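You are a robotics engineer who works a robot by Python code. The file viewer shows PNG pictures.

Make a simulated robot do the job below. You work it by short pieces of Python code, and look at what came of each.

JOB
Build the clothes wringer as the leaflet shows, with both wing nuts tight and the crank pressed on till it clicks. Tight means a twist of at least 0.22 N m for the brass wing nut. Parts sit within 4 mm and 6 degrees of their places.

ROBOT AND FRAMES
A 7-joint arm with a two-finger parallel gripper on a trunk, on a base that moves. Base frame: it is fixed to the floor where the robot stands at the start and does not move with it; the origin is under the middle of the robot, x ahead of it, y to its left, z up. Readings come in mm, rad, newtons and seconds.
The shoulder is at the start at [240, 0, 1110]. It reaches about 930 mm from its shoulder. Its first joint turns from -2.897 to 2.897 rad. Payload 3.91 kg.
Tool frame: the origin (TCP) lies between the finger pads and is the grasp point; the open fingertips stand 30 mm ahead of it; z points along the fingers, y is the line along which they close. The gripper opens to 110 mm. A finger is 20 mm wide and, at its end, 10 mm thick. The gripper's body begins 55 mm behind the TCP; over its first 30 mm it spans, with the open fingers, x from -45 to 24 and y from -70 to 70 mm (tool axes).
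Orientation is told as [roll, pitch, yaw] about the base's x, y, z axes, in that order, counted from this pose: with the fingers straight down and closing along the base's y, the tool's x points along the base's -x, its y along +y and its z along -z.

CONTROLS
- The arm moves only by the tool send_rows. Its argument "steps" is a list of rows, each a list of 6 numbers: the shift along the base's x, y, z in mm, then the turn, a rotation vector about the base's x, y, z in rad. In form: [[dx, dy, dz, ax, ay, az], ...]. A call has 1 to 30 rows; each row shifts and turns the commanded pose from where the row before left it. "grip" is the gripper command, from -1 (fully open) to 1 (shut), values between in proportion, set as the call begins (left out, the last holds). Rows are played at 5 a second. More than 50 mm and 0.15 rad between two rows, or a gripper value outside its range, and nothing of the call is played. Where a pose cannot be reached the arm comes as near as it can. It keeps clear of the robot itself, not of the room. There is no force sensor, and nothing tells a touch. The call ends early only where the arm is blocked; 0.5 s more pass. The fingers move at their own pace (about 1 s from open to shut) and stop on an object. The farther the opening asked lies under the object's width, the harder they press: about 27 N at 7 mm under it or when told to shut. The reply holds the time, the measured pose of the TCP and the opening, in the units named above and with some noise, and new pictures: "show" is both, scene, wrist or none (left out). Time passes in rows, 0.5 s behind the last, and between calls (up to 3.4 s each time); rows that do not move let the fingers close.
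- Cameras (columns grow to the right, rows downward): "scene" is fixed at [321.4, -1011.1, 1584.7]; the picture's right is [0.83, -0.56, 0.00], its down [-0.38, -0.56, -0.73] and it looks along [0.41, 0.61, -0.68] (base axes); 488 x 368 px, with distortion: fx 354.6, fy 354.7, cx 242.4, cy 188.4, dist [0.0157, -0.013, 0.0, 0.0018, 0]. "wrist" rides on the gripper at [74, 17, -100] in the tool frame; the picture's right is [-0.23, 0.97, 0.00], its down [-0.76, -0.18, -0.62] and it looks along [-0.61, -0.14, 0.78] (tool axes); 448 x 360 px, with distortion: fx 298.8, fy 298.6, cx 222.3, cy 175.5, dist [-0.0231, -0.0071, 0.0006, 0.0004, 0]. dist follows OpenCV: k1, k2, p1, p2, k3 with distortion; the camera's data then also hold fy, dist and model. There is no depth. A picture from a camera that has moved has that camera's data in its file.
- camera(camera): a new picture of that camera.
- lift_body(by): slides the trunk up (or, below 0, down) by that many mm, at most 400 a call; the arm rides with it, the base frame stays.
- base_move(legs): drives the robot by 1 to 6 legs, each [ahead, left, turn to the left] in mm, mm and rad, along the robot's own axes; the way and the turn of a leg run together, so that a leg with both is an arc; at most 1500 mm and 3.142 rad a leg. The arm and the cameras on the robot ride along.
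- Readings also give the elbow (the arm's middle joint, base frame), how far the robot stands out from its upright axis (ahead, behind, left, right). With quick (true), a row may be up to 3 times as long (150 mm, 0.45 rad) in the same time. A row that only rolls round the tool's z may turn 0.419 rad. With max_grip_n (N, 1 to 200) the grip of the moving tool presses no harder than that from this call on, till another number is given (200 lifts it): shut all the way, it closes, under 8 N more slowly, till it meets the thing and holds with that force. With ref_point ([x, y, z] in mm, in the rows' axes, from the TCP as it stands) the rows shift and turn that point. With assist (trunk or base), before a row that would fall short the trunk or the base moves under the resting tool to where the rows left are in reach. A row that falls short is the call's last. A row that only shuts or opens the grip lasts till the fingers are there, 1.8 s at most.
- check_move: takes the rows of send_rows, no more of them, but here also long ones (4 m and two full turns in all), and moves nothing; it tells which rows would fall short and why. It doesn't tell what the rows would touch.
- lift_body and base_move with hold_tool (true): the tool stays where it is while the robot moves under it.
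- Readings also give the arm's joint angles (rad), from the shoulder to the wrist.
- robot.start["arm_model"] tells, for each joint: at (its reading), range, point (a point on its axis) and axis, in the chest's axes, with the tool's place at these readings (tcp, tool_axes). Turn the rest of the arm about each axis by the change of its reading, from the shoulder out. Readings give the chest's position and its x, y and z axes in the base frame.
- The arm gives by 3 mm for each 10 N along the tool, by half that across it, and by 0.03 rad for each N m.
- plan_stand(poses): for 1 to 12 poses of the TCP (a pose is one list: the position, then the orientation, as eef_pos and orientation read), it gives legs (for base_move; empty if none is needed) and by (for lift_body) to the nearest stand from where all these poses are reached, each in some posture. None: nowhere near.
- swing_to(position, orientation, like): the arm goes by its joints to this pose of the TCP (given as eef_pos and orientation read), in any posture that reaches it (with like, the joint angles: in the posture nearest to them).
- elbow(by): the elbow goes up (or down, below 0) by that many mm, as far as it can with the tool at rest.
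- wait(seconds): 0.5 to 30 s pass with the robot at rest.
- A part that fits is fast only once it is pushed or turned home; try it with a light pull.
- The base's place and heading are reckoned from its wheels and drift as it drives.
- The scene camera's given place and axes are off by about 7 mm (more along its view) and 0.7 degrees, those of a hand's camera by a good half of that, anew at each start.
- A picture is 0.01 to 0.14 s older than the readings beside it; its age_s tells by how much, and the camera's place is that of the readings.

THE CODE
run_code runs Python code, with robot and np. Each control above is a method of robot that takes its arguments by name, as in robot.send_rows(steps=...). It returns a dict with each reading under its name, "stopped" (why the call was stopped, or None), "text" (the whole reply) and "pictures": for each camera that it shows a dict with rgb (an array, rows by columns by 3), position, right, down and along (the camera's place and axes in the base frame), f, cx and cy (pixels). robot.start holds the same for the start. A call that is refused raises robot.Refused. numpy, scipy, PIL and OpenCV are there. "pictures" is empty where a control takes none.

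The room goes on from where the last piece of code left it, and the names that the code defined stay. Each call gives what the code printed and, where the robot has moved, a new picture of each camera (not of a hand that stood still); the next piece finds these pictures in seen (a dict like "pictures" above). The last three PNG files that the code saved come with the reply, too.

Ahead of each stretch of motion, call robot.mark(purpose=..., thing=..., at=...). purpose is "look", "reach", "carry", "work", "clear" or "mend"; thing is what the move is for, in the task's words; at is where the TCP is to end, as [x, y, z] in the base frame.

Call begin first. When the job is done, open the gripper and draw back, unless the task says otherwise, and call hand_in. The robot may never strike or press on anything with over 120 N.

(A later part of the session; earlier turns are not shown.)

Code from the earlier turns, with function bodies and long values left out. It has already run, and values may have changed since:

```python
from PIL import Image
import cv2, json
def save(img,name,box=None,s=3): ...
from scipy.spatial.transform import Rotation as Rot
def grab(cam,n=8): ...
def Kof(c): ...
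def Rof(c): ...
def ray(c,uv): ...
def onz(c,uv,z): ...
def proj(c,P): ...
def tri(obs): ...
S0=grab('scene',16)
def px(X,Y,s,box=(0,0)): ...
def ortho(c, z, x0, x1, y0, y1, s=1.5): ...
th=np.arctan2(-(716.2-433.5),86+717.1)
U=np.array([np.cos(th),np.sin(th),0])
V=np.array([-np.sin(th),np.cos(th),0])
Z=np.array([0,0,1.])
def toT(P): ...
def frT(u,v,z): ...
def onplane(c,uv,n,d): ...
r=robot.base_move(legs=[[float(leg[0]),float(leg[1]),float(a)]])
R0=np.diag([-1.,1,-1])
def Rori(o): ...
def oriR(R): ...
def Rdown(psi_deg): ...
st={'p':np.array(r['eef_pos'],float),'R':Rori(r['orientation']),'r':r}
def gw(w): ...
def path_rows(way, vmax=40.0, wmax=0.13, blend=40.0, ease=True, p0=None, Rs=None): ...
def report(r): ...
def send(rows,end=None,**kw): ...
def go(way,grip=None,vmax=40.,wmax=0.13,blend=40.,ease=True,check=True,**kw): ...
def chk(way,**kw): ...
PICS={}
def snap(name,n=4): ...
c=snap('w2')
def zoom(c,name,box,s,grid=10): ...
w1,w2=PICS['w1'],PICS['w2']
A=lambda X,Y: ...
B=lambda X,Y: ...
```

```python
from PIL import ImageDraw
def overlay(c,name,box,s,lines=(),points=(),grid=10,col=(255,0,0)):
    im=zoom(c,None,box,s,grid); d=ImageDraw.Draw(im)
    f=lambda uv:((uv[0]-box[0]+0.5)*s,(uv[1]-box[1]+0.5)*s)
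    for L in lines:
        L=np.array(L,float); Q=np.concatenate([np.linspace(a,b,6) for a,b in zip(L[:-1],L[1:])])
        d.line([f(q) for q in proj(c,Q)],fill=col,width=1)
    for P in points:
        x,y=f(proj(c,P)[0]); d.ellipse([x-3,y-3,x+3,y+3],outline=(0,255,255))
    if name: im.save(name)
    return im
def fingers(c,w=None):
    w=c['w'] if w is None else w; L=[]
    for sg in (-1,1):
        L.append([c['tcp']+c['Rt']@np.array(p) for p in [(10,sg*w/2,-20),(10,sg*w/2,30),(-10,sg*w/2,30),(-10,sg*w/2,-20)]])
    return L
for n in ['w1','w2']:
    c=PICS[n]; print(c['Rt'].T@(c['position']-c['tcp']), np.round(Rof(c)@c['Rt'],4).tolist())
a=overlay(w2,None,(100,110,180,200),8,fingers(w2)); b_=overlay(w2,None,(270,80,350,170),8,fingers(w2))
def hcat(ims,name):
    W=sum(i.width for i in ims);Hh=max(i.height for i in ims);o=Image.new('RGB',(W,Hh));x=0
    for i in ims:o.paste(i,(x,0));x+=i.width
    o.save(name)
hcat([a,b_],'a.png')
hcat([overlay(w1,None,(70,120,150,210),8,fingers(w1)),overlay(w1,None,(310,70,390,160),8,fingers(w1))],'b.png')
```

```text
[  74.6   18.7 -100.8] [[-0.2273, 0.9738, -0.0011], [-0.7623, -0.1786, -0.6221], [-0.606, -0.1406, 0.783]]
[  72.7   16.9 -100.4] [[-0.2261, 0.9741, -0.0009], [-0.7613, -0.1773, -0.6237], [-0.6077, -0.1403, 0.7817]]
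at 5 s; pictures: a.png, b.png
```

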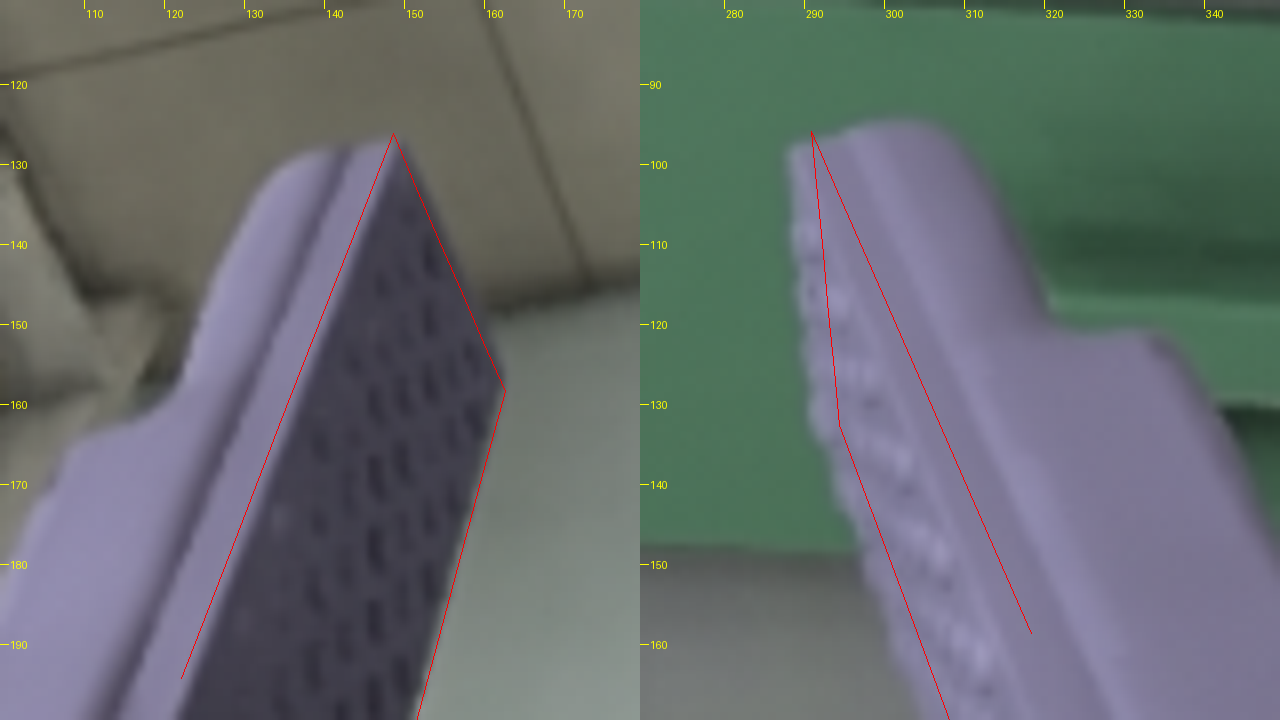

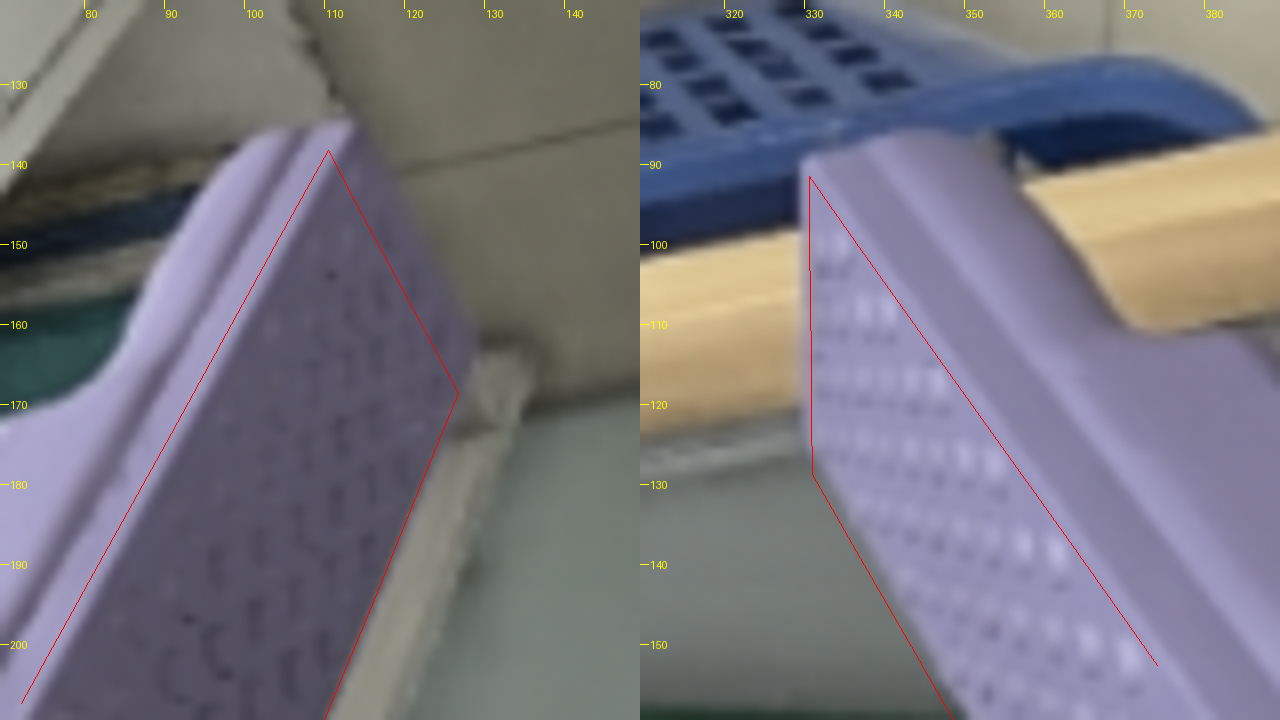

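```python
import time
t0=time.time()
L=[robot.camera(camera='wrist')['pictures']['wrist'] for i in range(12)]
print(time.time()-t0)
np.set_printoptions(precision=2,suppress=True,linewidth=160)
print(np.array([l['position'] for l in L]))
print(np.round(np.array([l['along'] for l in L]),4).tolist())
print(seen['wrist']['position'] if 'wrist' in seen else None, st['p'], [m for m in dir(robot) if not m.startswith('_')])
c=robot.start['pictures']['wrist'];Rt=Rori(robot.start['orientation']);print(Rt.T@(c['position']-robot.start['eef_pos']),np.round(Rof(c)@Rt,4).tolist())
```

```text
5.211364030838013
[[ 400.7 -629.3 1112.4]
 [ 400.7 -629.3 1112.4]
 [ 400.7 -629.3 1112.4]
 [ 400.7 -629.3 1112.4]
 [ 400.7 -629.3 1112.4]
 [ 400.7 -629.3 1112.4]
 [ 400.7 -629.3 1112.4]
 [ 400.7 -629.3 1112.4]
 [ 400.7 -629.3 1112.4]
 [ 400.7 -629.3 1112.4]
 [ 400.7 -629.3 1112.4]
 [ 400.7 -629.3 1112.4]]
[[0.5242, -0.3337, -0.7835], [0.5242, -0.3337, -0.7835], [0.5242, -0.3337, -0.7835], [0.5242, -0.3337, -0.7835], [0.5242, -0.3337, -0.7835], [0.5242, -0.3337, -0.7835], [0.5242, -0.3337, -0.7835], [0.5242, -0.3337, -0.7835], [0.5242, -0.3337, -0.7835], [0.5242, -0.3337, -0.7835], [0.5242, -0.3337, -0.7835], [0.5242, -0.3337, -0.7835]]
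[ 400.7 -629.3 1112.4] [ 463.84 -670.03 1010.  ] ['Refused', 'start']
[  73.1   15.3 -101. ] [[-0.2273, 0.9738, 0.0004], [-0.7617, -0.1775, -0.6231], [-0.6067, -0.1419, 0.7821]]
at 5 s; pictures: none, as the robot has not moved
```

```python
np.set_printoptions(precision=1,suppress=True,linewidth=160)
go([((709,-496,925),Rdown(0))],grip=gw(44))
c=snap('w3'); save(c['rgb'],'a.png',(0,0,448,260),3)
S1=grab('scene',4);S1.pop('all');PICS['s3']=S1
zoom(S1,'b.png',(190,250,290,350),9)
```

```text
t 5.8 TCP(T) [ 708.  -496.3  924.4] err(T) [-1.  -0.3 -0.6] roterr [0.0, 0.29, -0.03] w 44.1 stop None q [0.019, 1.627, 1.566, 1.768, 1.51, 1.566, 1.346] elbow [ 755.3 -135.8 1129.1]
at 6 s; pictures: scene, wrist, a.png, b.png
```

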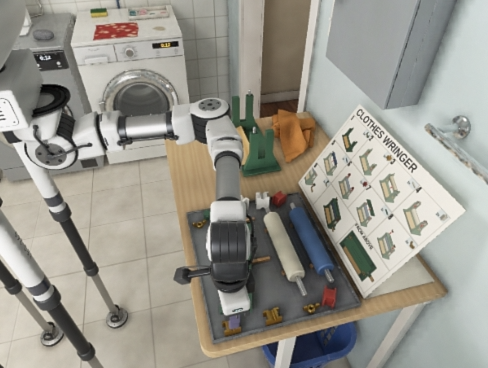

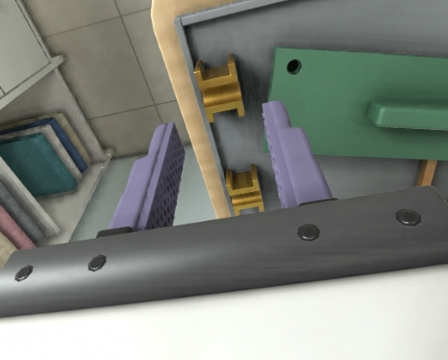

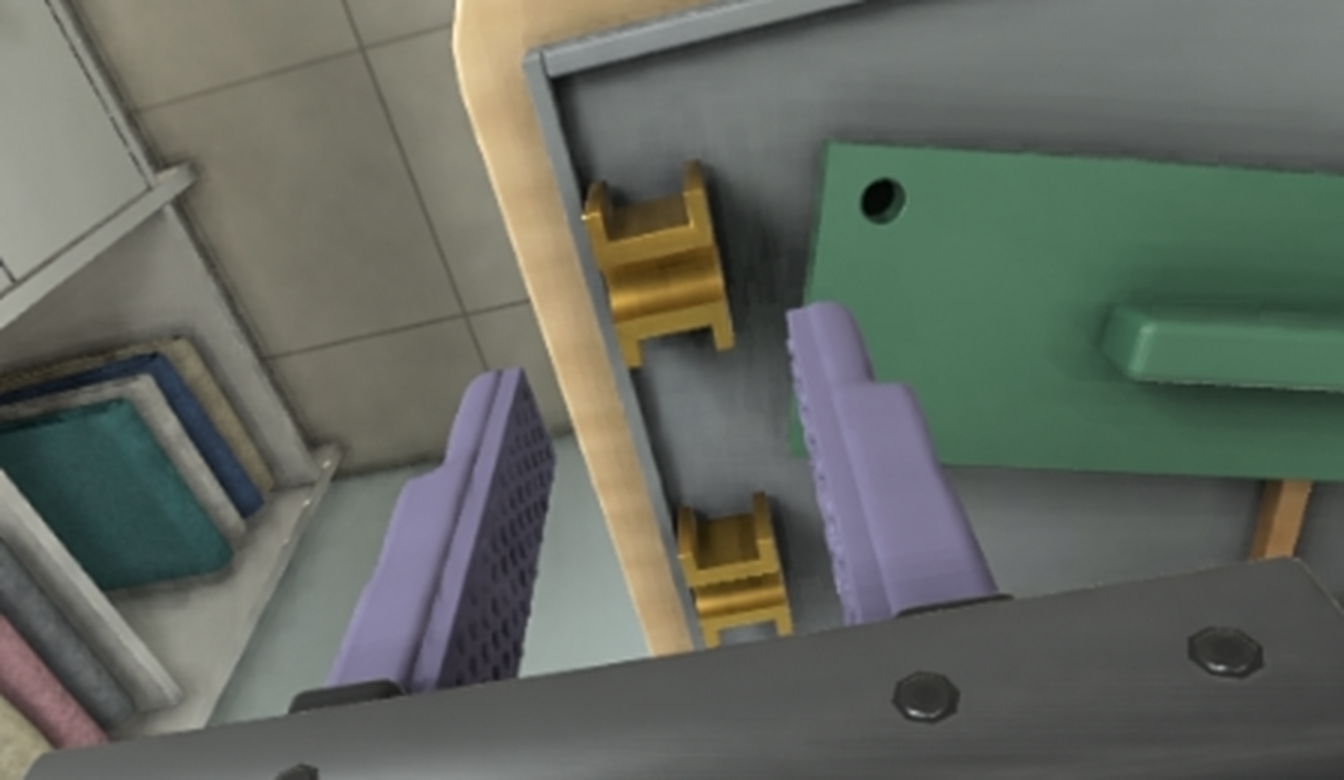

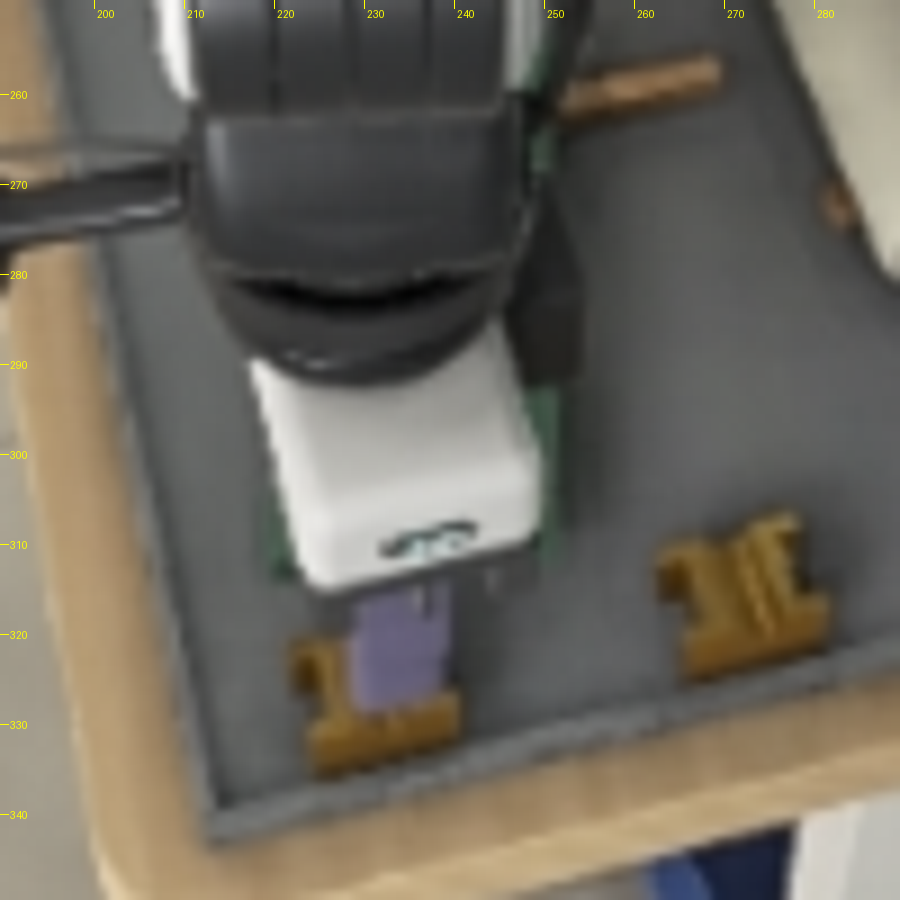

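```python
from scipy.optimize import least_squares
def gripmask(c):
    im=c['rgb'].astype(int); m=np.ones(im.shape[:2],np.uint8)
    yy,xx=np.mgrid[:360,:448]
    m[yy>250-(xx)*0.155-3]=0
    hsv=cv2.cvtColor(c['rgb'],cv2.COLOR_RGB2HSV)
    pur=((hsv[...,0]>120)&(hsv[...,0]<140)&(hsv[...,1]>25)).astype(np.uint8)
    pur=cv2.morphologyEx(pur,cv2.MORPH_OPEN,np.ones((3,3)))
    m[cv2.dilate(pur,np.ones((9,9)))>0]=0
    return m
def rays(c,uv):
    p=cv2.undistortPoints(np.array(uv,float).reshape(-1,1,2),Kof(c),np.array(c['dist'],float))[:,0]
    return np.c_[p,np.ones(len(p))]@Rof(c)
def gray(c): return cv2.cvtColor(c['rgb'],cv2.COLOR_RGB2GRAY).astype(np.float32)
def match(ca,cb,uv,zs,h=6,sr=4,ga=None,gb=None,mb=None):
    g=np.mgrid[-h-sr:h+sr+1,-h-sr:h+sr+1]; pp=np.stack([g[1]+uv[0],g[0]+uv[1]],-1)
    d=rays(ca,pp.reshape(-1,2)); T=cv2.getRectSubPix(ga,(2*h+1,2*h+1),(float(uv[0]),float(uv[1]))); best=None
    for z in zs:
        P=ca['position']+d*((z-ca['position'][2])/d[:,2])[:,None]
        q=proj(cb,P).reshape(pp.shape).astype(np.float32)
        cq=q[h+sr,h+sr]
        if not(6<cq[0]<gb.shape[1]-6 and 6<cq[1]<gb.shape[0]-6) or (mb is not None and not mb[int(cq[1]),int(cq[0])]): continue
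        Wp=cv2.remap(gb,q[...,0],q[...,1],cv2.INTER_CUBIC,borderMode=cv2.BORDER_REPLICATE)
        res=cv2.matchTemplate(Wp,T,cv2.TM_CCOEFF_NORMED); _,mx,_,l=cv2.minMaxLoc(res)
        if 0<l[0]<2*sr and 0<l[1]<2*sr and (best is None or mx>best[0]):
            x,y=l; n=res[y-1:y+2,x-1:x+2].astype(float)
            gx=(n[1,2]-n[1,0])/2;gy=(n[2,1]-n[0,1])/2;hx=n[1,2]+n[1,0]-2*n[1,1];hy=n[2,1]+n[0,1]-2*n[1,1];hxy=(n[2,2]+n[0,0]-n[0,2]-n[2,0])/4
            Hh=np.array([[hx,hxy],[hxy,hy]])
            if np.linalg.eigvalsh(Hh).max()>-0.01: continue
            o=-np.linalg.solve(Hh,[gx,gy])
            if abs(o).max()>1: continue
            X=(float(x+o[0]+h),float(y+o[1]+h))
            best=(mx,np.array([cv2.getRectSubPix(np.ascontiguousarray(q[...,k]),(1,1),X)[0,0] for k in (0,1)],float),z)
    return best
def autotracks(ref,others,zs,n=120,thr=0.93,q=0.01):
    ca=PICS[ref];ga=gray(ca);ma=cv2.erode(gripmask(ca),np.ones((11,11)))
    F=cv2.goodFeaturesToTrack(ga,n,q,7,mask=ma)[:,0]; out=[]
    G={o:(gray(PICS[o]),cv2.erode(gripmask(PICS[o]),np.ones((7,7)))) for o in others}
    for uv in F:
        if not(8<uv[0]<440 and 8<uv[1]): continue
        tr={ref:np.array(uv,float)}
        for o in others:
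            m=match(ca,PICS[o],uv,zs,ga=ga,gb=G[o][0],mb=G[o][1])
            if m and m[0]>thr: tr[o]=m[1]
        if len(tr)>1: out.append(tr)
    return out
zs=[0,100,200,300,400,500,600,700,780,810,830,850,870]
TR=autotracks('w2',['w1','w3'],zs)
im=Image.fromarray(w2['rgb']).resize((448*3,360*3),Image.BICUBIC);d=ImageDraw.Draw(im)
for i,t in enumerate(TR):
    P,e=tri([(PICS[k],v) for k,v in t.items()]); print(i,list(t),t['w2'],toT(P),np.array(e).ravel())
    x,y=(t['w2']+.5)*3; d.ellipse([x-3,y-3,x+3,y+3],outline='red'); d.text((x+4,y),str(i),fill='yellow')
im.save('a.png')
```

```text
0 ['w2', 'w1', 'w3'] [190.  64.] [ 671.3 -512.4  818.7] [-0.  -0.7 -0.1  0.1  0.4  0.7]
1 ['w2', 'w3'] [224. 182.] [ 803.2 -508.7  845.1] [ 0.1 -0.  -0.1  0. ]
2 ['w2', 'w3'] [224. 118.] [ 724.3 -490.7  842.5] [ 0.   0.1 -0.1 -0.1]
3 ['w2', 'w3'] [219.  89.] [ 692.8 -488.4  844.4] [-0.  -0.   0.1  0. ]
4 ['w2', 'w3'] [204. 112.] [ 712.5 -508.3  844.1] [-0.1 -0.   0.2  0. ]
5 ['w2', 'w1', 'w3'] [239. 166.] [ 795.7 -488.5  830.2] [ 0.3  0.1  0.2  0.4 -0.9 -0.9]
6 ['w2', 'w3'] [243. 179.] [ 805.2 -486.6  843.5] [ 0. -0. -0.  0.]
7 ['w2', 'w3'] [ 63. 126.] [  961.8 -1130.1   176. ] [ 0.  -0.1 -0.   0.1]
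8 ['w2', 'w1', 'w3'] [226. 107.] [ 717.6 -486.6  832.4] [ 0.5 -0.2 -0.3  0.  -0.   0.3]
9 ['w2', 'w3'] [65. 63.] [  793.9 -1094.5    19.8] [-0.   0.1  0.  -0.1]
10 ['w2', 'w1', 'w3'] [224. 172.] [ 804.6 -508.6  824.9] [ 0.3  0.2 -0.   0.2 -0.4 -0.7]
11 ['w2', 'w1', 'w3'] [265.  86.] [ 706.8 -444.7  826.4] [ 0.4 -0.5  0.1  0.2 -0.7  0.4]
12 ['w2', 'w3'] [71. 73.] [  827.4 -1080.6    38.8] [ 0.1 -0.2 -0.1  0.2]
13 ['w2', 'w3'] [371. 153.] [ 809.8 -339.   832.3] [-0.   0.1  0.  -0.1]
14 ['w2', 'w1', 'w3'] [203.  97.] [ 700.6 -506.1  835.1] [ 0.3 -0.5 -0.3  0.1  0.3  0.5]
15 ['w2', 'w3'] [209. 127.] [ 740.5 -511.2  823.8] [-0.1 -0.1  0.1  0.1]
16 ['w2', 'w1', 'w3'] [259.  92.] [ 711.7 -451.6  826.6] [ 0.2 -0.4  0.1  0.1 -0.7  0.2]
17 ['w2', 'w1', 'w3'] [224. 100.] [ 708.7 -486.9  834. ] [ 0.2 -0.5 -0.2  0.1  0.1  0.7]
18 ['w2', 'w3'] [193. 143.] [ 795.5 -551.4  756.1] [-0.2 -0.4  0.2  0.5]
19 ['w2', 'w3'] [180. 102.] [ 869.1 -633.7  431.5] [-0.6  1.1  0.7 -1.3]
20 ['w2', 'w1'] [ 17. 140.] [  864.5 -1085.    438.8] [ 0.3 -0.4 -0.2  0.3]
21 ['w2', 'w3'] [111. 148.] [ 1174.2 -1097.6    16. ] [ 0.   0.2 -0.  -0.2]
22 ['w2', 'w3'] [197.  91.] [ 693.3 -510.4  836. ] [-0.1  0.   0.1 -0. ]
23 ['w2', 'w3'] [ 57. 117.] [  884.8 -1049.6   291.5] [ 0.   0.4 -0.  -0.5]
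24 ['w2', 'w3'] [ 92. 168.] [ 1164.9 -1130.2   161.7] [-0.  -0.2  0.1  0.2]
25 ['w2', 'w3'] [200.  84.] [ 689.6 -506.7  829.6] [ 0.  0. -0. -0.]
26 ['w2', 'w1', 'w3'] [219. 164.] [ 799.4 -513.6  813.7] [ 0.4  0.2 -0.2  0.  -0.  -0.3]
27 ['w2', 'w3'] [ 57. 134.] [  969.1 -1139.3   215.9] [-0.  -0.1  0.   0.1]
28 ['w2', 'w1', 'w3'] [49. 41.] [ 694.7 -968.3  254.9] [ 2.2  3.6  0.8 -1.2 -3.8 -2.4]
29 ['w2', 'w1', 'w3'] [42. 27.] [ 649.7 -975.9  239.3] [ 0.3 -0.1  0.9 -0.7 -1.7  1. ]
30 ['w2', 'w1', 'w3'] [238. 157.] [ 793.9 -488.9  813.5] [ 0.1 -0.2  0.4  0.3 -1.1 -0.4]
31 ['w2', 'w3'] [ 98. 120.] [ 1035.6 -1088.6    15.6] [-0.   0.1  0.  -0.1]
32 ['w2', 'w3'] [72. 63.] [  800.4 -1070.6    17.9] [-0.   0.1  0.  -0.1]
33 ['w2', 'w1', 'w3'] [59. 58.] [  768.5 -1102.3    23.8] [-0.2 -1.  -0.4  0.5  0.8  0.4]
34 ['w2', 'w3'] [ 57. 194.] [ 1054.4 -1080.3   447.6] [-0.2 -0.6  0.3  0.7]
35 ['w2', 'w1', 'w3'] [222.  81.] [ 695.4 -486.2  816.5] [-0.1 -1.   0.2  0.2 -0.3  1.1]
36 ['w2', 'w3'] [ 84. 163.] [ 1076.2 -1077.9   257. ] [-0.1 -1.1  0.1  1.2]
37 ['w2', 'w1'] [172. 142.] [1249.3 -851.6  -62.4] [ 0.2 -0.1 -0.2  0.1]
38 ['w2', 'w1', 'w3'] [157. 105.] [1051.4 -846.7  -42.2] [ 0.2 -0.2 -0.2  0.1  0.1  0. ]
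39 ['w2', 'w3'] [101. 131.] [ 1126.7 -1147.6   -63.6] [ 0.4  1.1 -0.4 -1.1]
40 ['w2', 'w3'] [ 40. 132.] [  956.9 -1210.8   194.6] [ 0.  0. -0. -0.]
41 ['w2', 'w1', 'w3'] [130.  26.] [ 741.  -829.4  -32. ] [ 0.2 -0.3 -0.3  0.1  0.1  0.1]
42 ['w2', 'w3'] [ 88. 175.] [ 1192.8 -1163.    162.6] [-0.1 -0.2  0.1  0.2]
43 ['w2', 'w1'] [37. 17.] [ 621.4 -935.5  312.4] [-0.9  0.5  0.7 -0.4]
44 ['w2', 'w3'] [217. 120.] [ 731.6 -500.   829. ] [-0.  -0.   0.1  0.1]
45 ['w2', 'w1', 'w3'] [227. 163.] [ 800.5 -504.   812.4] [ 0.2 -0.2  0.1  0.1 -0.5  0.1]
46 ['w2', 'w3'] [ 97. 157.] [ 1167.9 -1139.2    79.2] [ 0.   0.1 -0.  -0.1]
47 ['w2', 'w3'] [ 78. 151.] [ 1081.3 -1146.1   157.9] [ 0.   0.2 -0.  -0.2]
48 ['w2', 'w3'] [ 78. 124.] [ 1043.9 -1187.1     4.7] [ 0.5  1.5 -0.6 -1.6]
49 ['w2', 'w3'] [60. 45.] [  738.3 -1099.2   -16.8] [-0.1  0.1  0.1 -0.1]
50 ['w2', 'w3'] [ 44. 224.] [ 1115.4 -1134.6   505.5] [ 0.  0. -0. -0.]
51 ['w2', 'w1', 'w3'] [232. 119.] [ 731.3 -483.3  833.8] [ 0.4 -0.4 -0.1  0.1 -0.4  0.5]
52 ['w2', 'w3'] [ 49. 129.] [  942.  -1149.1   224.6] [ 0.   0.1 -0.  -0.1]
53 ['w2', 'w3'] [106. 139.] [ 1151.6 -1127.1   -34.1] [ 0.   0.2 -0.  -0.2]
54 ['w2', 'w3'] [ 46. 182.] [  999.  -1077.    456.3] [-0.2 -0.8  0.2  0.9]
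55 ['w2', 'w3'] [221. 157.] [ 782.3 -507.6  824.1] [-0.1  0.   0.1 -0.1]
56 ['w2', 'w1', 'w3'] [203. 161.] [1014.  -612.3  492. ] [-0.6  1.8  1.1  0.6 -0.9 -3. ]
57 ['w2', 'w3'] [ 69. 139.] [  976.2 -1078.5   255.1] [ 0.1 -0.9 -0.1  1. ]
58 ['w2', 'w3'] [ 34. 211.] [ 1051.5 -1121.3   513.5] [-0.2 -0.5  0.3  0.6]
59 ['w2', 'w3'] [209.  90.] [ 695.3 -499.3  835. ] [-0.3 -0.1  0.5  0.1]
60 ['w2', 'w3'] [ 38. 171.] [  986.6 -1111.6   420.4] [ 0.8  1.4 -0.9 -1.6]
61 ['w2', 'w3'] [190. 121.] [ 752.8 -541.2  775.9] [-0.3  0.3  0.4 -0.5]
62 ['w2', 'w3'] [ 32. 230.] [ 1089.5 -1132.3   551.7] [-0.  -0.1  0.   0.1]
at 6 s; pictures: a.png
```

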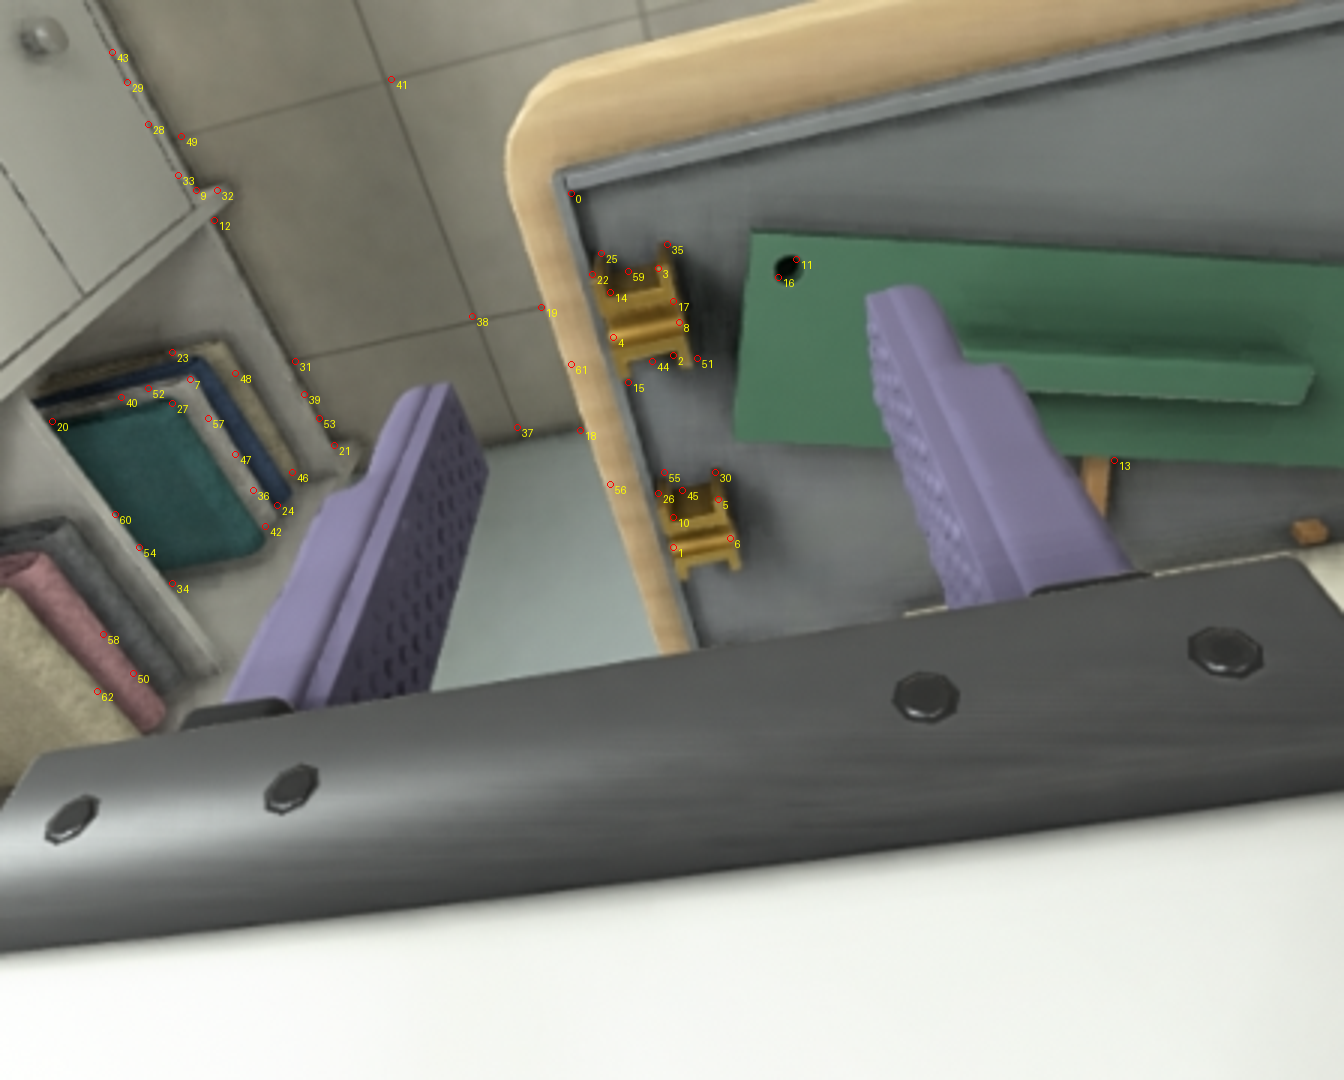

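```python
w3=PICS['w3']
zoom(w3,'a.png',(165,10,315,135),8)
zoom(S0,'b.png',(200,290,300,355),12)
hcat([overlay(w3,None,(120,110,200,200),8,fingers(w3)),overlay(w3,None,(250,85,330,175),8,fingers(w3))],'c.png')
```

```text
at 6 s; pictures: a.png, b.png, c.png
```

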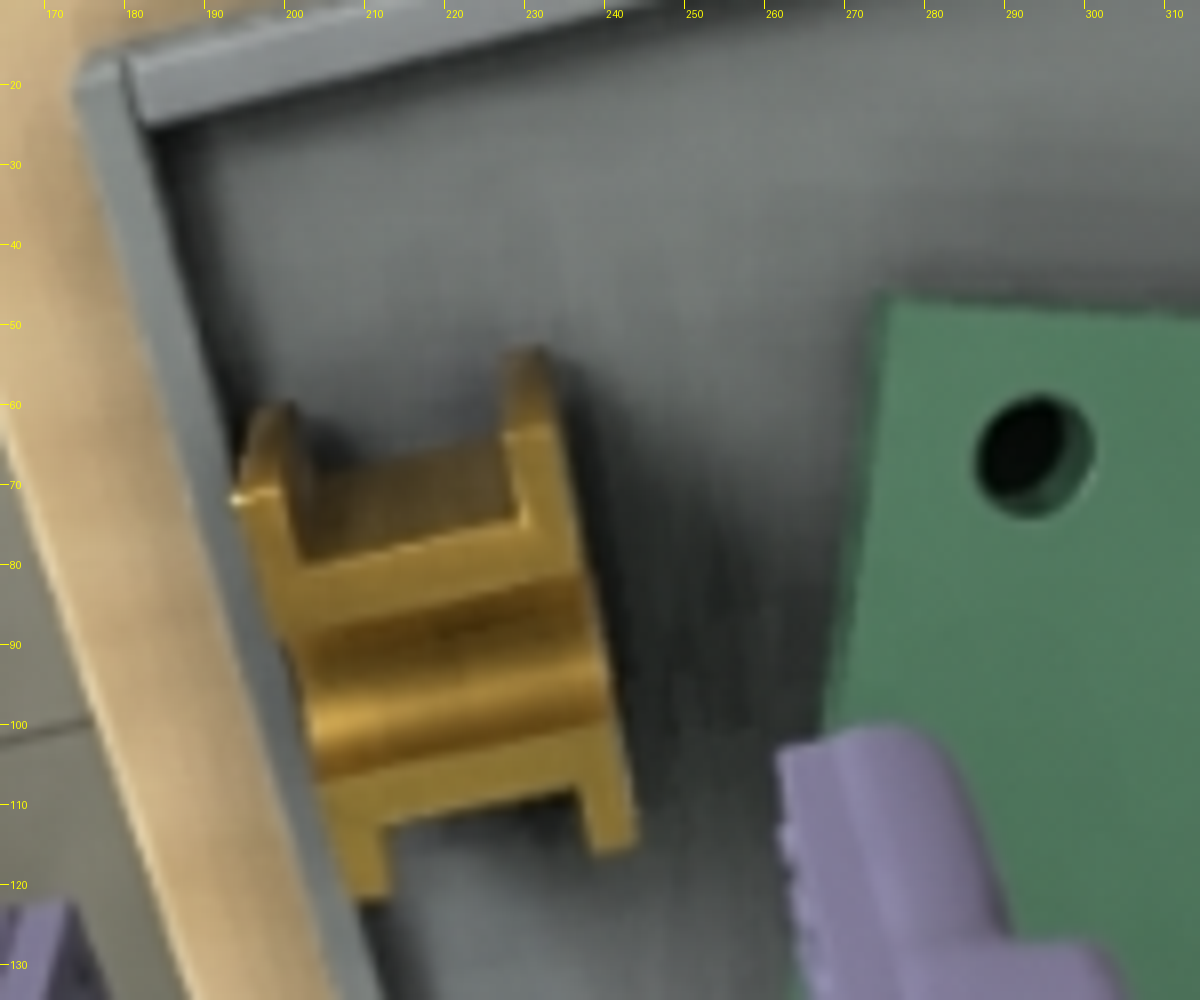

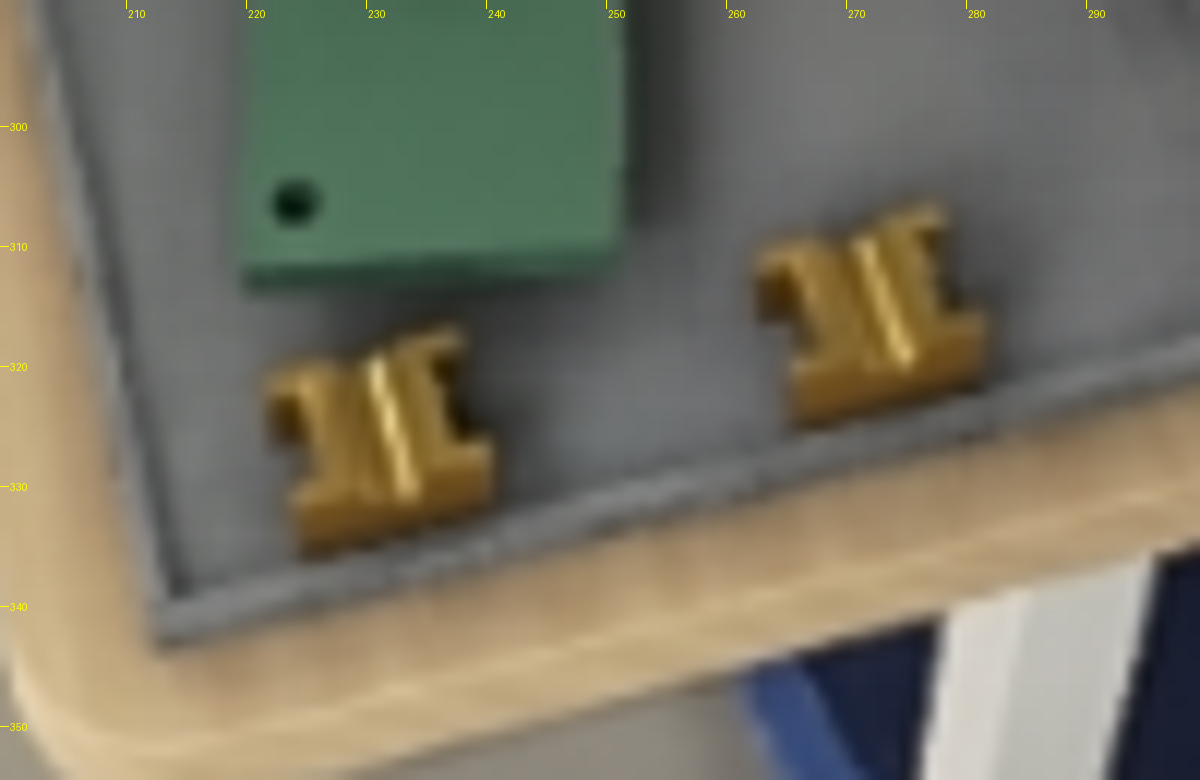

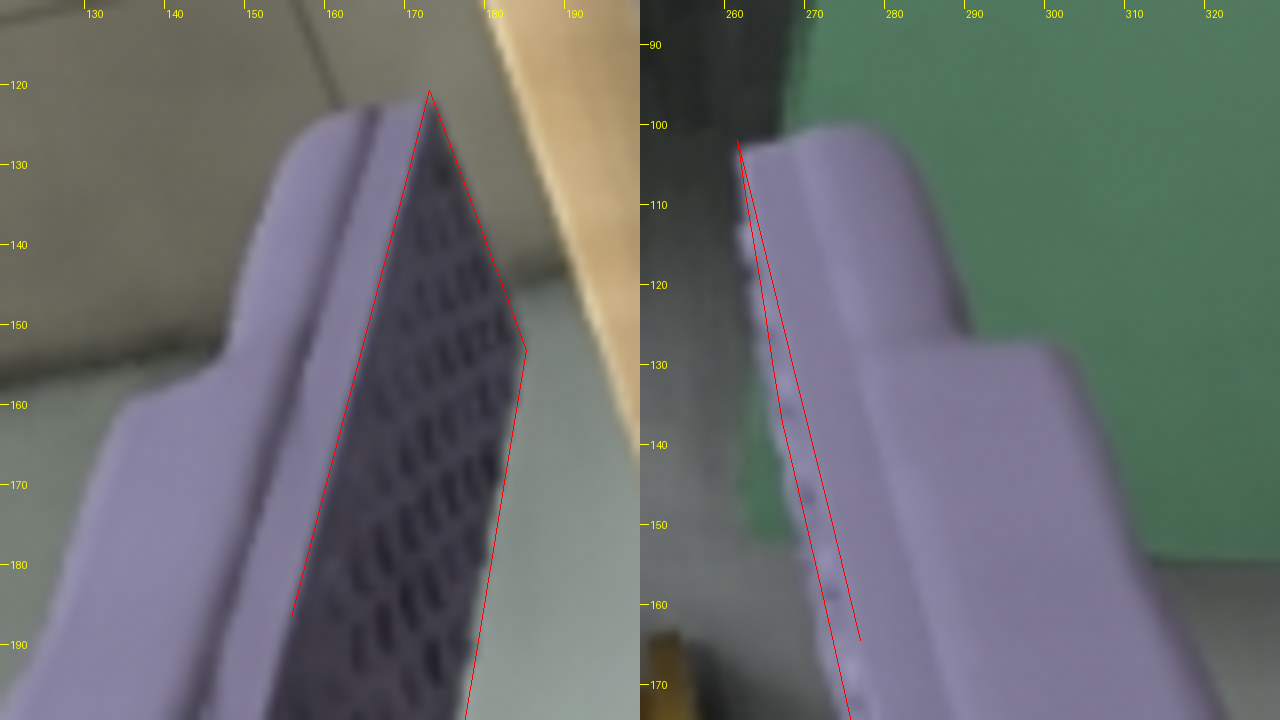

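```python
def mount_est():
    cs=[c for k,c in PICS.items() if 'tcp' in c]
    mp=np.mean([c['Rt'].T@(c['position']-c['tcp']) for c in cs],0)
    mR=Rot.from_matrix([Rof(c)@c['Rt'] for c in cs]).mean().as_matrix()
    return mp,mR
print(mount_est())
MP=np.array([73.6,17.0,-100.4]); az=np.arctan2(0.2268,0.9739); el=np.arctan2(0.6230,0.7822)
rt=np.array([-np.sin(az),np.cos(az),0]); al=np.array([-np.sin(el)*np.cos(az),-np.sin(el)*np.sin(az),np.cos(el)]); MR=np.array([rt,np.cross(al,rt),al]); print(np.round(MR,4).tolist())
PICS['S0']=S0
def toolpose(c):
    Rt=Rof(c).T@MR; return c['position']-Rt@MP,Rt
def fproj(c,Rc,pc,P):
    X=(np.atleast_2d(P)-pc)@Rc.T; x=X[:,0]/X[:,2];y=X[:,1]/X[:,2];r2=x*x+y*y;k1,k2,p1,p2,k3=c['dist']
    f=1+k1*r2+k2*r2*r2+k3*r2**3
    return np.stack([c['f']*(x*f+2*p1*x*y+p2*(r2+2*x*x))+c['cx'],c['fy']*(y*f+p1*(r2+2*y*y)+2*p2*x*y)+c['cy']],-1)
CAL={'w':np.zeros(6),'s':np.zeros(6),'v':{}}
def campose(name,cw=None,cs=None,cv=None):
    c=PICS[name]; R=Rof(c); p=np.array(c['position'],float)
    k=(CAL['w'] if cw is None else cw) if 'tcp' in c else (CAL['s'] if cs is None else cs)
    if 'tcp' in c: k=k+(CAL['v'].get(name,np.zeros(6)) if cv is None else cv)
    return Rot.from_rotvec(np.radians(k[3:])).as_matrix()@R, p+R.T@k[:3]
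def C(name):
    c=dict(PICS[name]); R,p=campose(name); c.update(position=p,right=R[0],down=R[1],along=R[2])
    if 'tcp' in c: c['tcp'],c['Rt']=toolpose(PICS[name])
    return c
FING=[(70,1,-1,(149.1,127.0)),(70,-1,-1,(162.6,156.8)),(70,1,1,(287.9,97.8)),(70,-1,1,(291,133)),
(110,1,-1,(113.6,134.5)),(110,-1,-1,(129.5,162.6)),(110,1,1,(329.6,89.3)),(110,-1,1,(329.8,126.4)),
(44,1,-1,px(432,100,8,(120,110))),(44,-1,-1,px(524,345,8,(120,110))),(44,1,1,px(736-640,148,8,(250,85)))]
Cc=lambda X,Y:px(X,Y,8,(165,10)); D=lambda X,Y:px(X,Y,12,(200,290))
MAN={'hole1':dict(w1=A(606,389),w2=B(792,404),w3=Cc(1035,457),S0=D(296,202)),
'barc1':dict(w1=A(537,330),w2=B(680,295),w3=Cc(889,297),S0=D(243,270)),
'barc2':dict(w1=A(510,680),w2=B(627,912),S0=D(620,245)),
'b1_a':dict(w2=B(200,432),w3=Cc(232,497),S0=D(295,508)),
'b1_b':dict(w2=B(432,385),w3=Cc(556,427),S0=D(264,378)),
'b1_c':dict(w1=A(430,560),w2=B(504,697),w3=Cc(638,847),S0=D(462,327)),
'b1_d':dict(w1=A(292,582),w2=B(289,741),w3=Cc(347,905),S0=D(494,457)),
'b1_bot':dict(w1=A(380,332),w2=B(428,320),w3=Cc(543,346)),
'trayin':dict(w1=A(200,255),w2=B(135,172),w3=Cc(147,130),S0=D(170,600))}
AUTO={f'a{i}':TR[i] for i in [2,7,9,21,24,31,38,41,37,42,46,27,40,14,17,10]}
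ZK={'a38':0,'a41':0,'a37':0}
STOOL=[('s3','w3',(0,-29,29.5),px(400,710,9,(190,250)))]
def BA(tracks,ZK={},same=[],sig_v=(0.4,0.06),verbose=True):
    names=list(tracks); views=sorted({v for t in tracks.values() for v in t if 'tcp' in PICS[v]})
    P0=np.array([tri([(C(v),np.array(uv)) for v,uv in tracks[n].items()])[0] for n in names])
    x0=np.concatenate([CAL['w'],CAL['s'],[10,30,0],np.zeros(6*len(views)),P0.ravel()]); nv=len(views)
    obs={}
    for i,n in enumerate(names):
        for v,uv in tracks[n].items(): obs.setdefault(v,[]).append((i,uv))
    def f(x,det=False):
        cw,cs,fg=x[:6],x[6:12],x[12:15]; cv=x[15:15+6*nv].reshape(-1,6); P=x[15+6*nv:].reshape(-1,3); res=[];dd={}
        for v,o in obs.items():
            R,p=campose(v,cw,cs,cv[views.index(v)] if v in views else None)
            e=fproj(PICS[v],R,p,P[[i for i,_ in o]])-np.array([u for _,u in o]); dd[v]={names[i]:np.round(k,1).tolist() for (i,_),k in zip(o,e)}
            e=e/0.35; e=e/(1+(e**2).sum(1,keepdims=True)/6)**0.25; res.append(e.ravel())
        Rm=Rot.from_rotvec(np.radians(cw[3:])).as_matrix()@MR; pm=MP+MR.T@cw[:3]
        e=fproj(w2,Rm,pm,np.array([(sx*fg[0],sy*(w/2-fg[2]),fg[1]) for w,sx,sy,_ in FING]))-np.array([u for *_,u in FING]); dd['fing']=np.round(e,1).tolist(); res.append(e.ravel()/0.5)
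        for s,wv,pt,uv in STOOL:
            tp,Rt=toolpose(PICS[wv]); R,p=campose(s,cw,cs); e=fproj(PICS[s],R,p,tp+Rt@np.array(pt))[0]-uv; dd['st'+s]=e; res.append(e/0.7)
        res+= [cw[:3]/2.5,cw[3:]/0.3,cs[:3]/8,cs[3:]/0.7,(fg-[10,30,0])/0.5,(cv[:,:3]/sig_v[0]).ravel(),(cv[:,3:]/sig_v[1]).ravel()]
        res.append([(P[names.index(n),2]-z)/2 for n,z in ZK.items() if n in names])
        for grp in same:
            zz=P[[names.index(n) for n in grp],2]; res.append((zz-zz.mean())/0.3)
        return dd if det else np.concatenate(res)
    s=least_squares(f,x0,x_scale=1.0,max_nfev=40); x=s.x; cov=np.linalg.pinv(s.jac.T@s.jac); sd=np.sqrt(np.diag(cov))
    CAL['w']=x[:6];CAL['s']=x[6:12];CAL['v']={v:x[15+6*i:21+6*i] for i,v in enumerate(views)}
    P=x[15+6*nv:].reshape(-1,3); out=dict(zip(names,P))
    if verbose:
        print('cost',s.cost,'n',len(s.fun)-len(x)); print('w',np.round(x[:6],2).tolist(),np.round(sd[:6],2).tolist());print('s',np.round(x[6:12],2).tolist(),'fg',x[12:15])
        print({v:np.round(k,2).tolist() for v,k in CAL['v'].items()})
        for n,p,e in zip(names,P,sd[15+6*nv:].reshape(-1,3)):
            if not(n[0]=='a' and n[1:].isdigit()): print(n,toT(p),e)
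    return out,f(x,True)
SAME=[['hole1','barc1','barc2'],['b1_a','b1_b','b1_c','b1_d']]
PT,dd=BA({**MAN,**AUTO},ZK,SAME); print(dd)
```

```text
(array([  73.7,   17.6, -101.2]), array([[-0.2,  1. , -0. ],
       [-0.8, -0.2, -0.6],
       [-0.6, -0.1,  0.8]]))
[[-0.2268, 0.9739, 0.0], [-0.7618, -0.1774, -0.623], [-0.6068, -0.1413, 0.7822]]
cost 44.67780190728216 n 97
w [1.24, 0.66, -6.41, 0.39, 0.04, 0.33] [0.36, 0.5, 0.83, 0.14, 0.12, 0.1]
s [0.13, -3.13, -0.56, 0.62, -0.17, -0.07] fg [ 9.9 30.  -0.6]
{'w1': [-0.16, 0.28, 0.09, 0.05, 0.01, -0.0], 'w2': [0.16, -0.39, -0.12, -0.03, -0.02, -0.0], 'w3': [0.26, 0.14, -0.11, -0.01, 0.0, -0.01]}
hole1 [ 704.5 -447.   840.9] [0.8 0.5 1.7]
barc1 [ 689.9 -456.9  840.9] [0.7 0.5 1.7]
barc2 [ 764.4 -475.9  841.1] [1.  0.7 1.7]
b1_a [ 690.5 -508.7  850. ] [0.6 0.6 1.6]
b1_b [ 690.8 -483.5  850. ] [0.6 0.5 1.6]
b1_c [ 727.1 -483.7  850. ] [0.8 0.5 1.6]
b1_d [ 726.9 -508.9  850. ] [0.8 0.6 1.6]
b1_bot [ 690.5 -484.   830.6] [0.8 0.6 2.3]
trayin [ 667.5 -510.5  831.5] [0.6 0.6 1.7]
{'w1': {'hole1': [-0.0, 0.2], 'barc1': [-0.3, 0.5], 'barc2': [0.3, -1.1], 'b1_c': [-0.0, -0.2], 'b1_d': [0.0, 0.0], 'b1_bot': [0.1, 0.1], 'trayin': [0.0, 0.3], 'a38': [0.1, -0.0], 'a41': [0.1, 0.1], 'a37': [0.0, -0.0], 'a14': [-0.1, 0.1], 'a17': [-0.2, 0.0], 'a10': [-0.1, -0.1]}, 'w2': {'hole1': [0.1, 0.1], 'barc1': [-0.0, -0.1], 'barc2': [0.1, 0.0], 'b1_a': [-0.2, 0.8], 'b1_b': [0.1, 0.6], 'b1_c': [-0.0, -0.2], 'b1_d': [-0.4, -0.3], 'b1_bot': [0.1, -0.1], 'trayin': [-0.0, -0.3], 'a2': [0.1, 0.1], 'a7': [0.0, -0.0], 'a9': [-0.1, 0.1], 'a21': [0.0, 0.2], 'a24': [-0.0, -0.1], 'a31': [-0.0, 0.2], 'a38': [0.1, -0.0], 'a41': [0.1, -0.1], 'a37': [-0.0, 0.0], 'a42': [-0.1, -0.2], 'a46': [0.0, 0.1], 'a27': [0.0, -0.0], 'a40': [-0.0, 0.0], 'a14': [0.2, -0.1], 'a17':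 [-0.1, -0.2], 'a10': [0.1, -0.1]}, 'w3': {'hole1': [-0.1, -0.1], 'barc1': [0.1, 0.1], 'b1_a': [0.1, -0.3], 'b1_b': [-0.1, -0.3], 'b1_c': [0.1, 0.3], 'b1_d': [0.3, 0.2], 'b1_bot': [-0.1, 0.0], 'trayin': [-0.0, 0.0], 'a2': [-0.1, -0.1], 'a7': [-0.0, 0.0], 'a9': [0.1, -0.1], 'a21': [-0.0, -0.2], 'a24': [0.0, 0.1], 'a31': [0.0, -0.2], 'a38': [-0.1, 0.0], 'a41': [-0.1, 0.0], 'a42': [0.1, 0.2], 'a46': [-0.0, -0.1], 'a27': [-0.0, 0.0], 'a40': [0.0, -0.0], 'a14': [-0.1, 0.1], 'a17': [0.1, 0.1], 'a10': [-0.0, 0.1]}, 'S0': {'hole1': [-0.0, -0.0], 'barc1': [-1.0, -0.1], 'barc2': [1.9, 1.6], 'b1_a': [-0.0, 0.1], 'b1_b': [0.1, -0.1], 'b1_c': [-0.2, 0.1], 'b1_d': [0.1, 0.1], 'trayin': [0.4, -0.1]}, 'fing': [[0.3, -0.4], [-0.0, 0.3], [-0.3, 0.3], [0.1, -0.2], [0.3, -0.5], [-0.1, 0.9], [0.2, 0.2], [0.2, -0.9], [-0.3, -0.4], [-0.2, 0.3], [-0.5, 0.5]], 'sts3': array([-0.4, -1.7])}
at 6 s; pictures: none, as the robot has not moved
```

```python
zoom(S0,'a.png',(218,85,290,185),11)
zoom(S0,'b.png',(180,185,300,240),10)
```

```text
at 6 s; pictures: a.png, b.png
```

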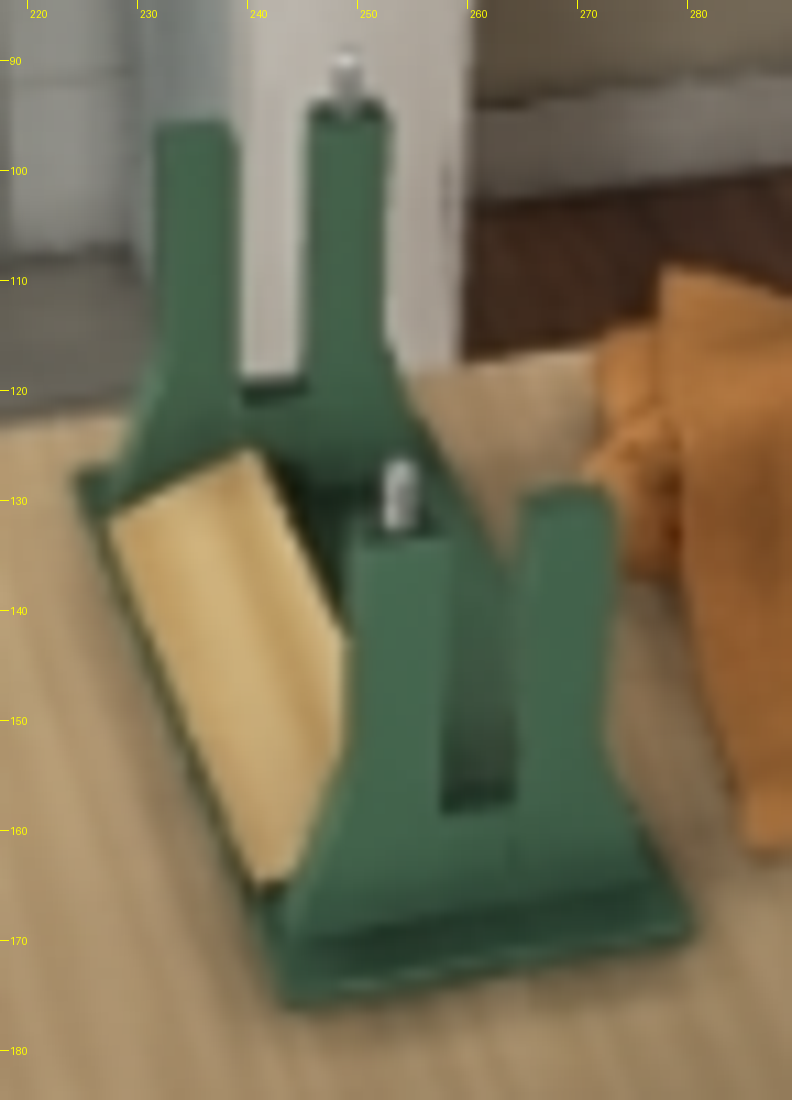

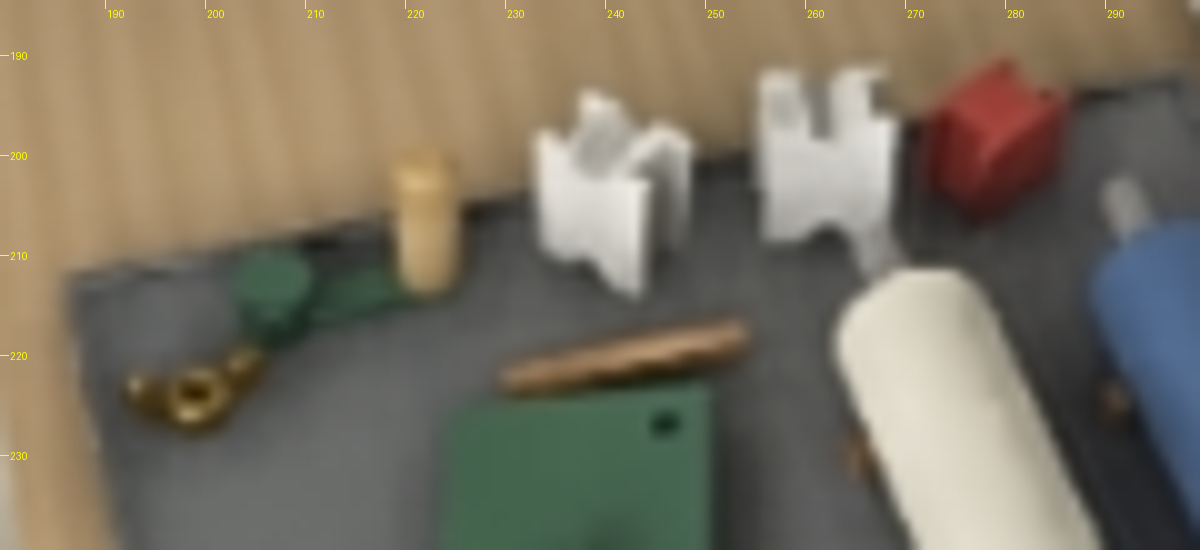

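```python
s0=C('S0'); E=lambda X,Y:px(X,Y,11,(218,85)); F=lambda X,Y:px(X,Y,10,(180,185))
h2=onz(s0,F(665,424),841); print('hole2',toT(h2),np.linalg.norm(h2-PT['hole1']))
print('bar corners',[toT(onz(s0,q,841)) for q in [F(707,388),F(445,412),D(243,270),D(620,255)]])
for z in (824,828):
    print(z,[toT(onz(s0,E(*q),z)) for q in [(283,1010),(695,940)]],[toT(onz(s0,E(*q),z+8)) for q in [(283,990),(697,920),(72,472)]])
for v in (10,20,30):
    print(v,{k:toT(onplane(s0,E(*q),V,v))[[0,2]] for k,q in dict(sbL=(441,815),sbR=(517,803),topL=(348,548),topLi=(447,537),topRi=(522,505),topR=(622,500)).items()},'stud',[toT(onplane(s0,E(*q),V,v+8))[[0,2]] for q in [(400,463),(400,530)]])
for v in (240,250,260):
    print(v,{k:toT(onplane(s0,E(*q),V,v))[[0,2]] for k,q in dict(sbL=(241,406),sbR=(305,398),topL=(152,135),topRi=(307,125),topR=(392,120)).items()},'stud',[toT(onplane(s0,E(*q),V,v+8))[[0,2]] for q in [(347,58),(347,112)]])
```

```text
hole2 [ 815.2 -233.6  841. ] 240.4446750861126
bar corners [array([ 829.9, -224. ,  841. ]), array([ 757.7, -213.7,  841. ]), array([ 692. , -457.8,  841. ]), array([ 760.7, -473.1,  841. ])]
824 [array([867.9, -10.2, 824. ]), array([996.2, -11.6, 824. ])] [array([867.8, -10.4, 832. ]), array([996.1, -11.7, 832. ]), array([868.4, 270.4, 832. ])]
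828 [array([866.7, -14.6, 828. ]), array([994.3, -15.9, 828. ])] [array([866.6, -14.8, 836. ]), array([994.2, -16.1, 836. ]), array([867.2, 264.4, 836. ])]
10 {'sbL': array([921.2, 870.9]), 'sbR': array([944.6, 870.6]), 'topL': array([891.4, 970.4]), 'topLi': array([919.8, 969. ]), 'topRi': array([941.2, 975.8]), 'topR': array([970.5, 972.3])} stud [array([908.1, 990. ]), array([908.7, 968. ])]
20 {'sbL': array([924.5, 862.5]), 'sbR': array([948.2, 862.2]), 'topL': array([894.3, 963.2]), 'topLi': array([923.1, 961.8]), 'topRi': array([944.7, 968.6]), 'topR': array([974.4, 965.1])} stud [array([911.2, 983.1]), array([911.8, 960.8])]
30 {'sbL': array([927.8, 854.1]), 'sbR': array([951.8, 853.8]), 'topL': array([897.2, 956. ]), 'topLi': array([926.4, 954.5]), 'topRi': array([948.2, 961.5]), 'topR': array([978.2, 957.9])} stud [array([914.3, 976.2]), array([914.9, 953.6])]
240 {'sbL': array([920.8, 868.6]), 'sbR': array([943.1, 868.1]), 'topL': array([892.2, 973. ]), 'topRi': array([943. , 969.3]), 'topR': array([971.2, 967. ])} stud [array([958.2, 986.3]), array([958.5, 967.4])]
250 {'sbL': array([923.4, 862. ]), 'sbR': array([945.9, 861.4]), 'topL': array([894.6, 967.3]), 'topRi': array([945.8, 963.6]), 'topR': array([974.3, 961.3])} stud [array([961.1, 980.8]), array([961.4, 961.7])]
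260 {'sbL': array([926. , 855.4]), 'sbR': array([948.7, 854.8]), 'topL': array([896.9, 961.7]), 'topRi': array([948.6, 957.9]), 'topR': array([977.3, 955.6])} stud [array([964. , 975.3]), array([964.3, 956.1])]
at 6 s; pictures: none, as the robot has not moved
```

```python
def boxlines(tp,Rt,x,y,z):
    L=[]
    for zz in z: L.append([tp+Rt@np.array(p) for p in [(x[0],y[0],zz),(x[1],y[0],zz),(x[1],y[1],zz),(x[0],y[1],zz),(x[0],y[0],zz)]])
    for xx in x:
        for yy in y: L.append([tp+Rt@np.array((xx,yy,zz)) for zz in z])
    return L
tp,Rt=toolpose(robot.start['pictures']['wrist'])
a=overlay(s0,None,(0,90,90,200),7,boxlines(tp,Rt,(-45,24),(-70,70),(-55,-85)))
tp,Rt=toolpose(w3)
b_=overlay(C('s3'),None,(170,230,270,340),7,boxlines(tp,Rt,(-45,24),(-70,70),(-55,-85)))
hcat([a,b_],'a.png')
```

```text
at 6 s; pictures: a.png
```

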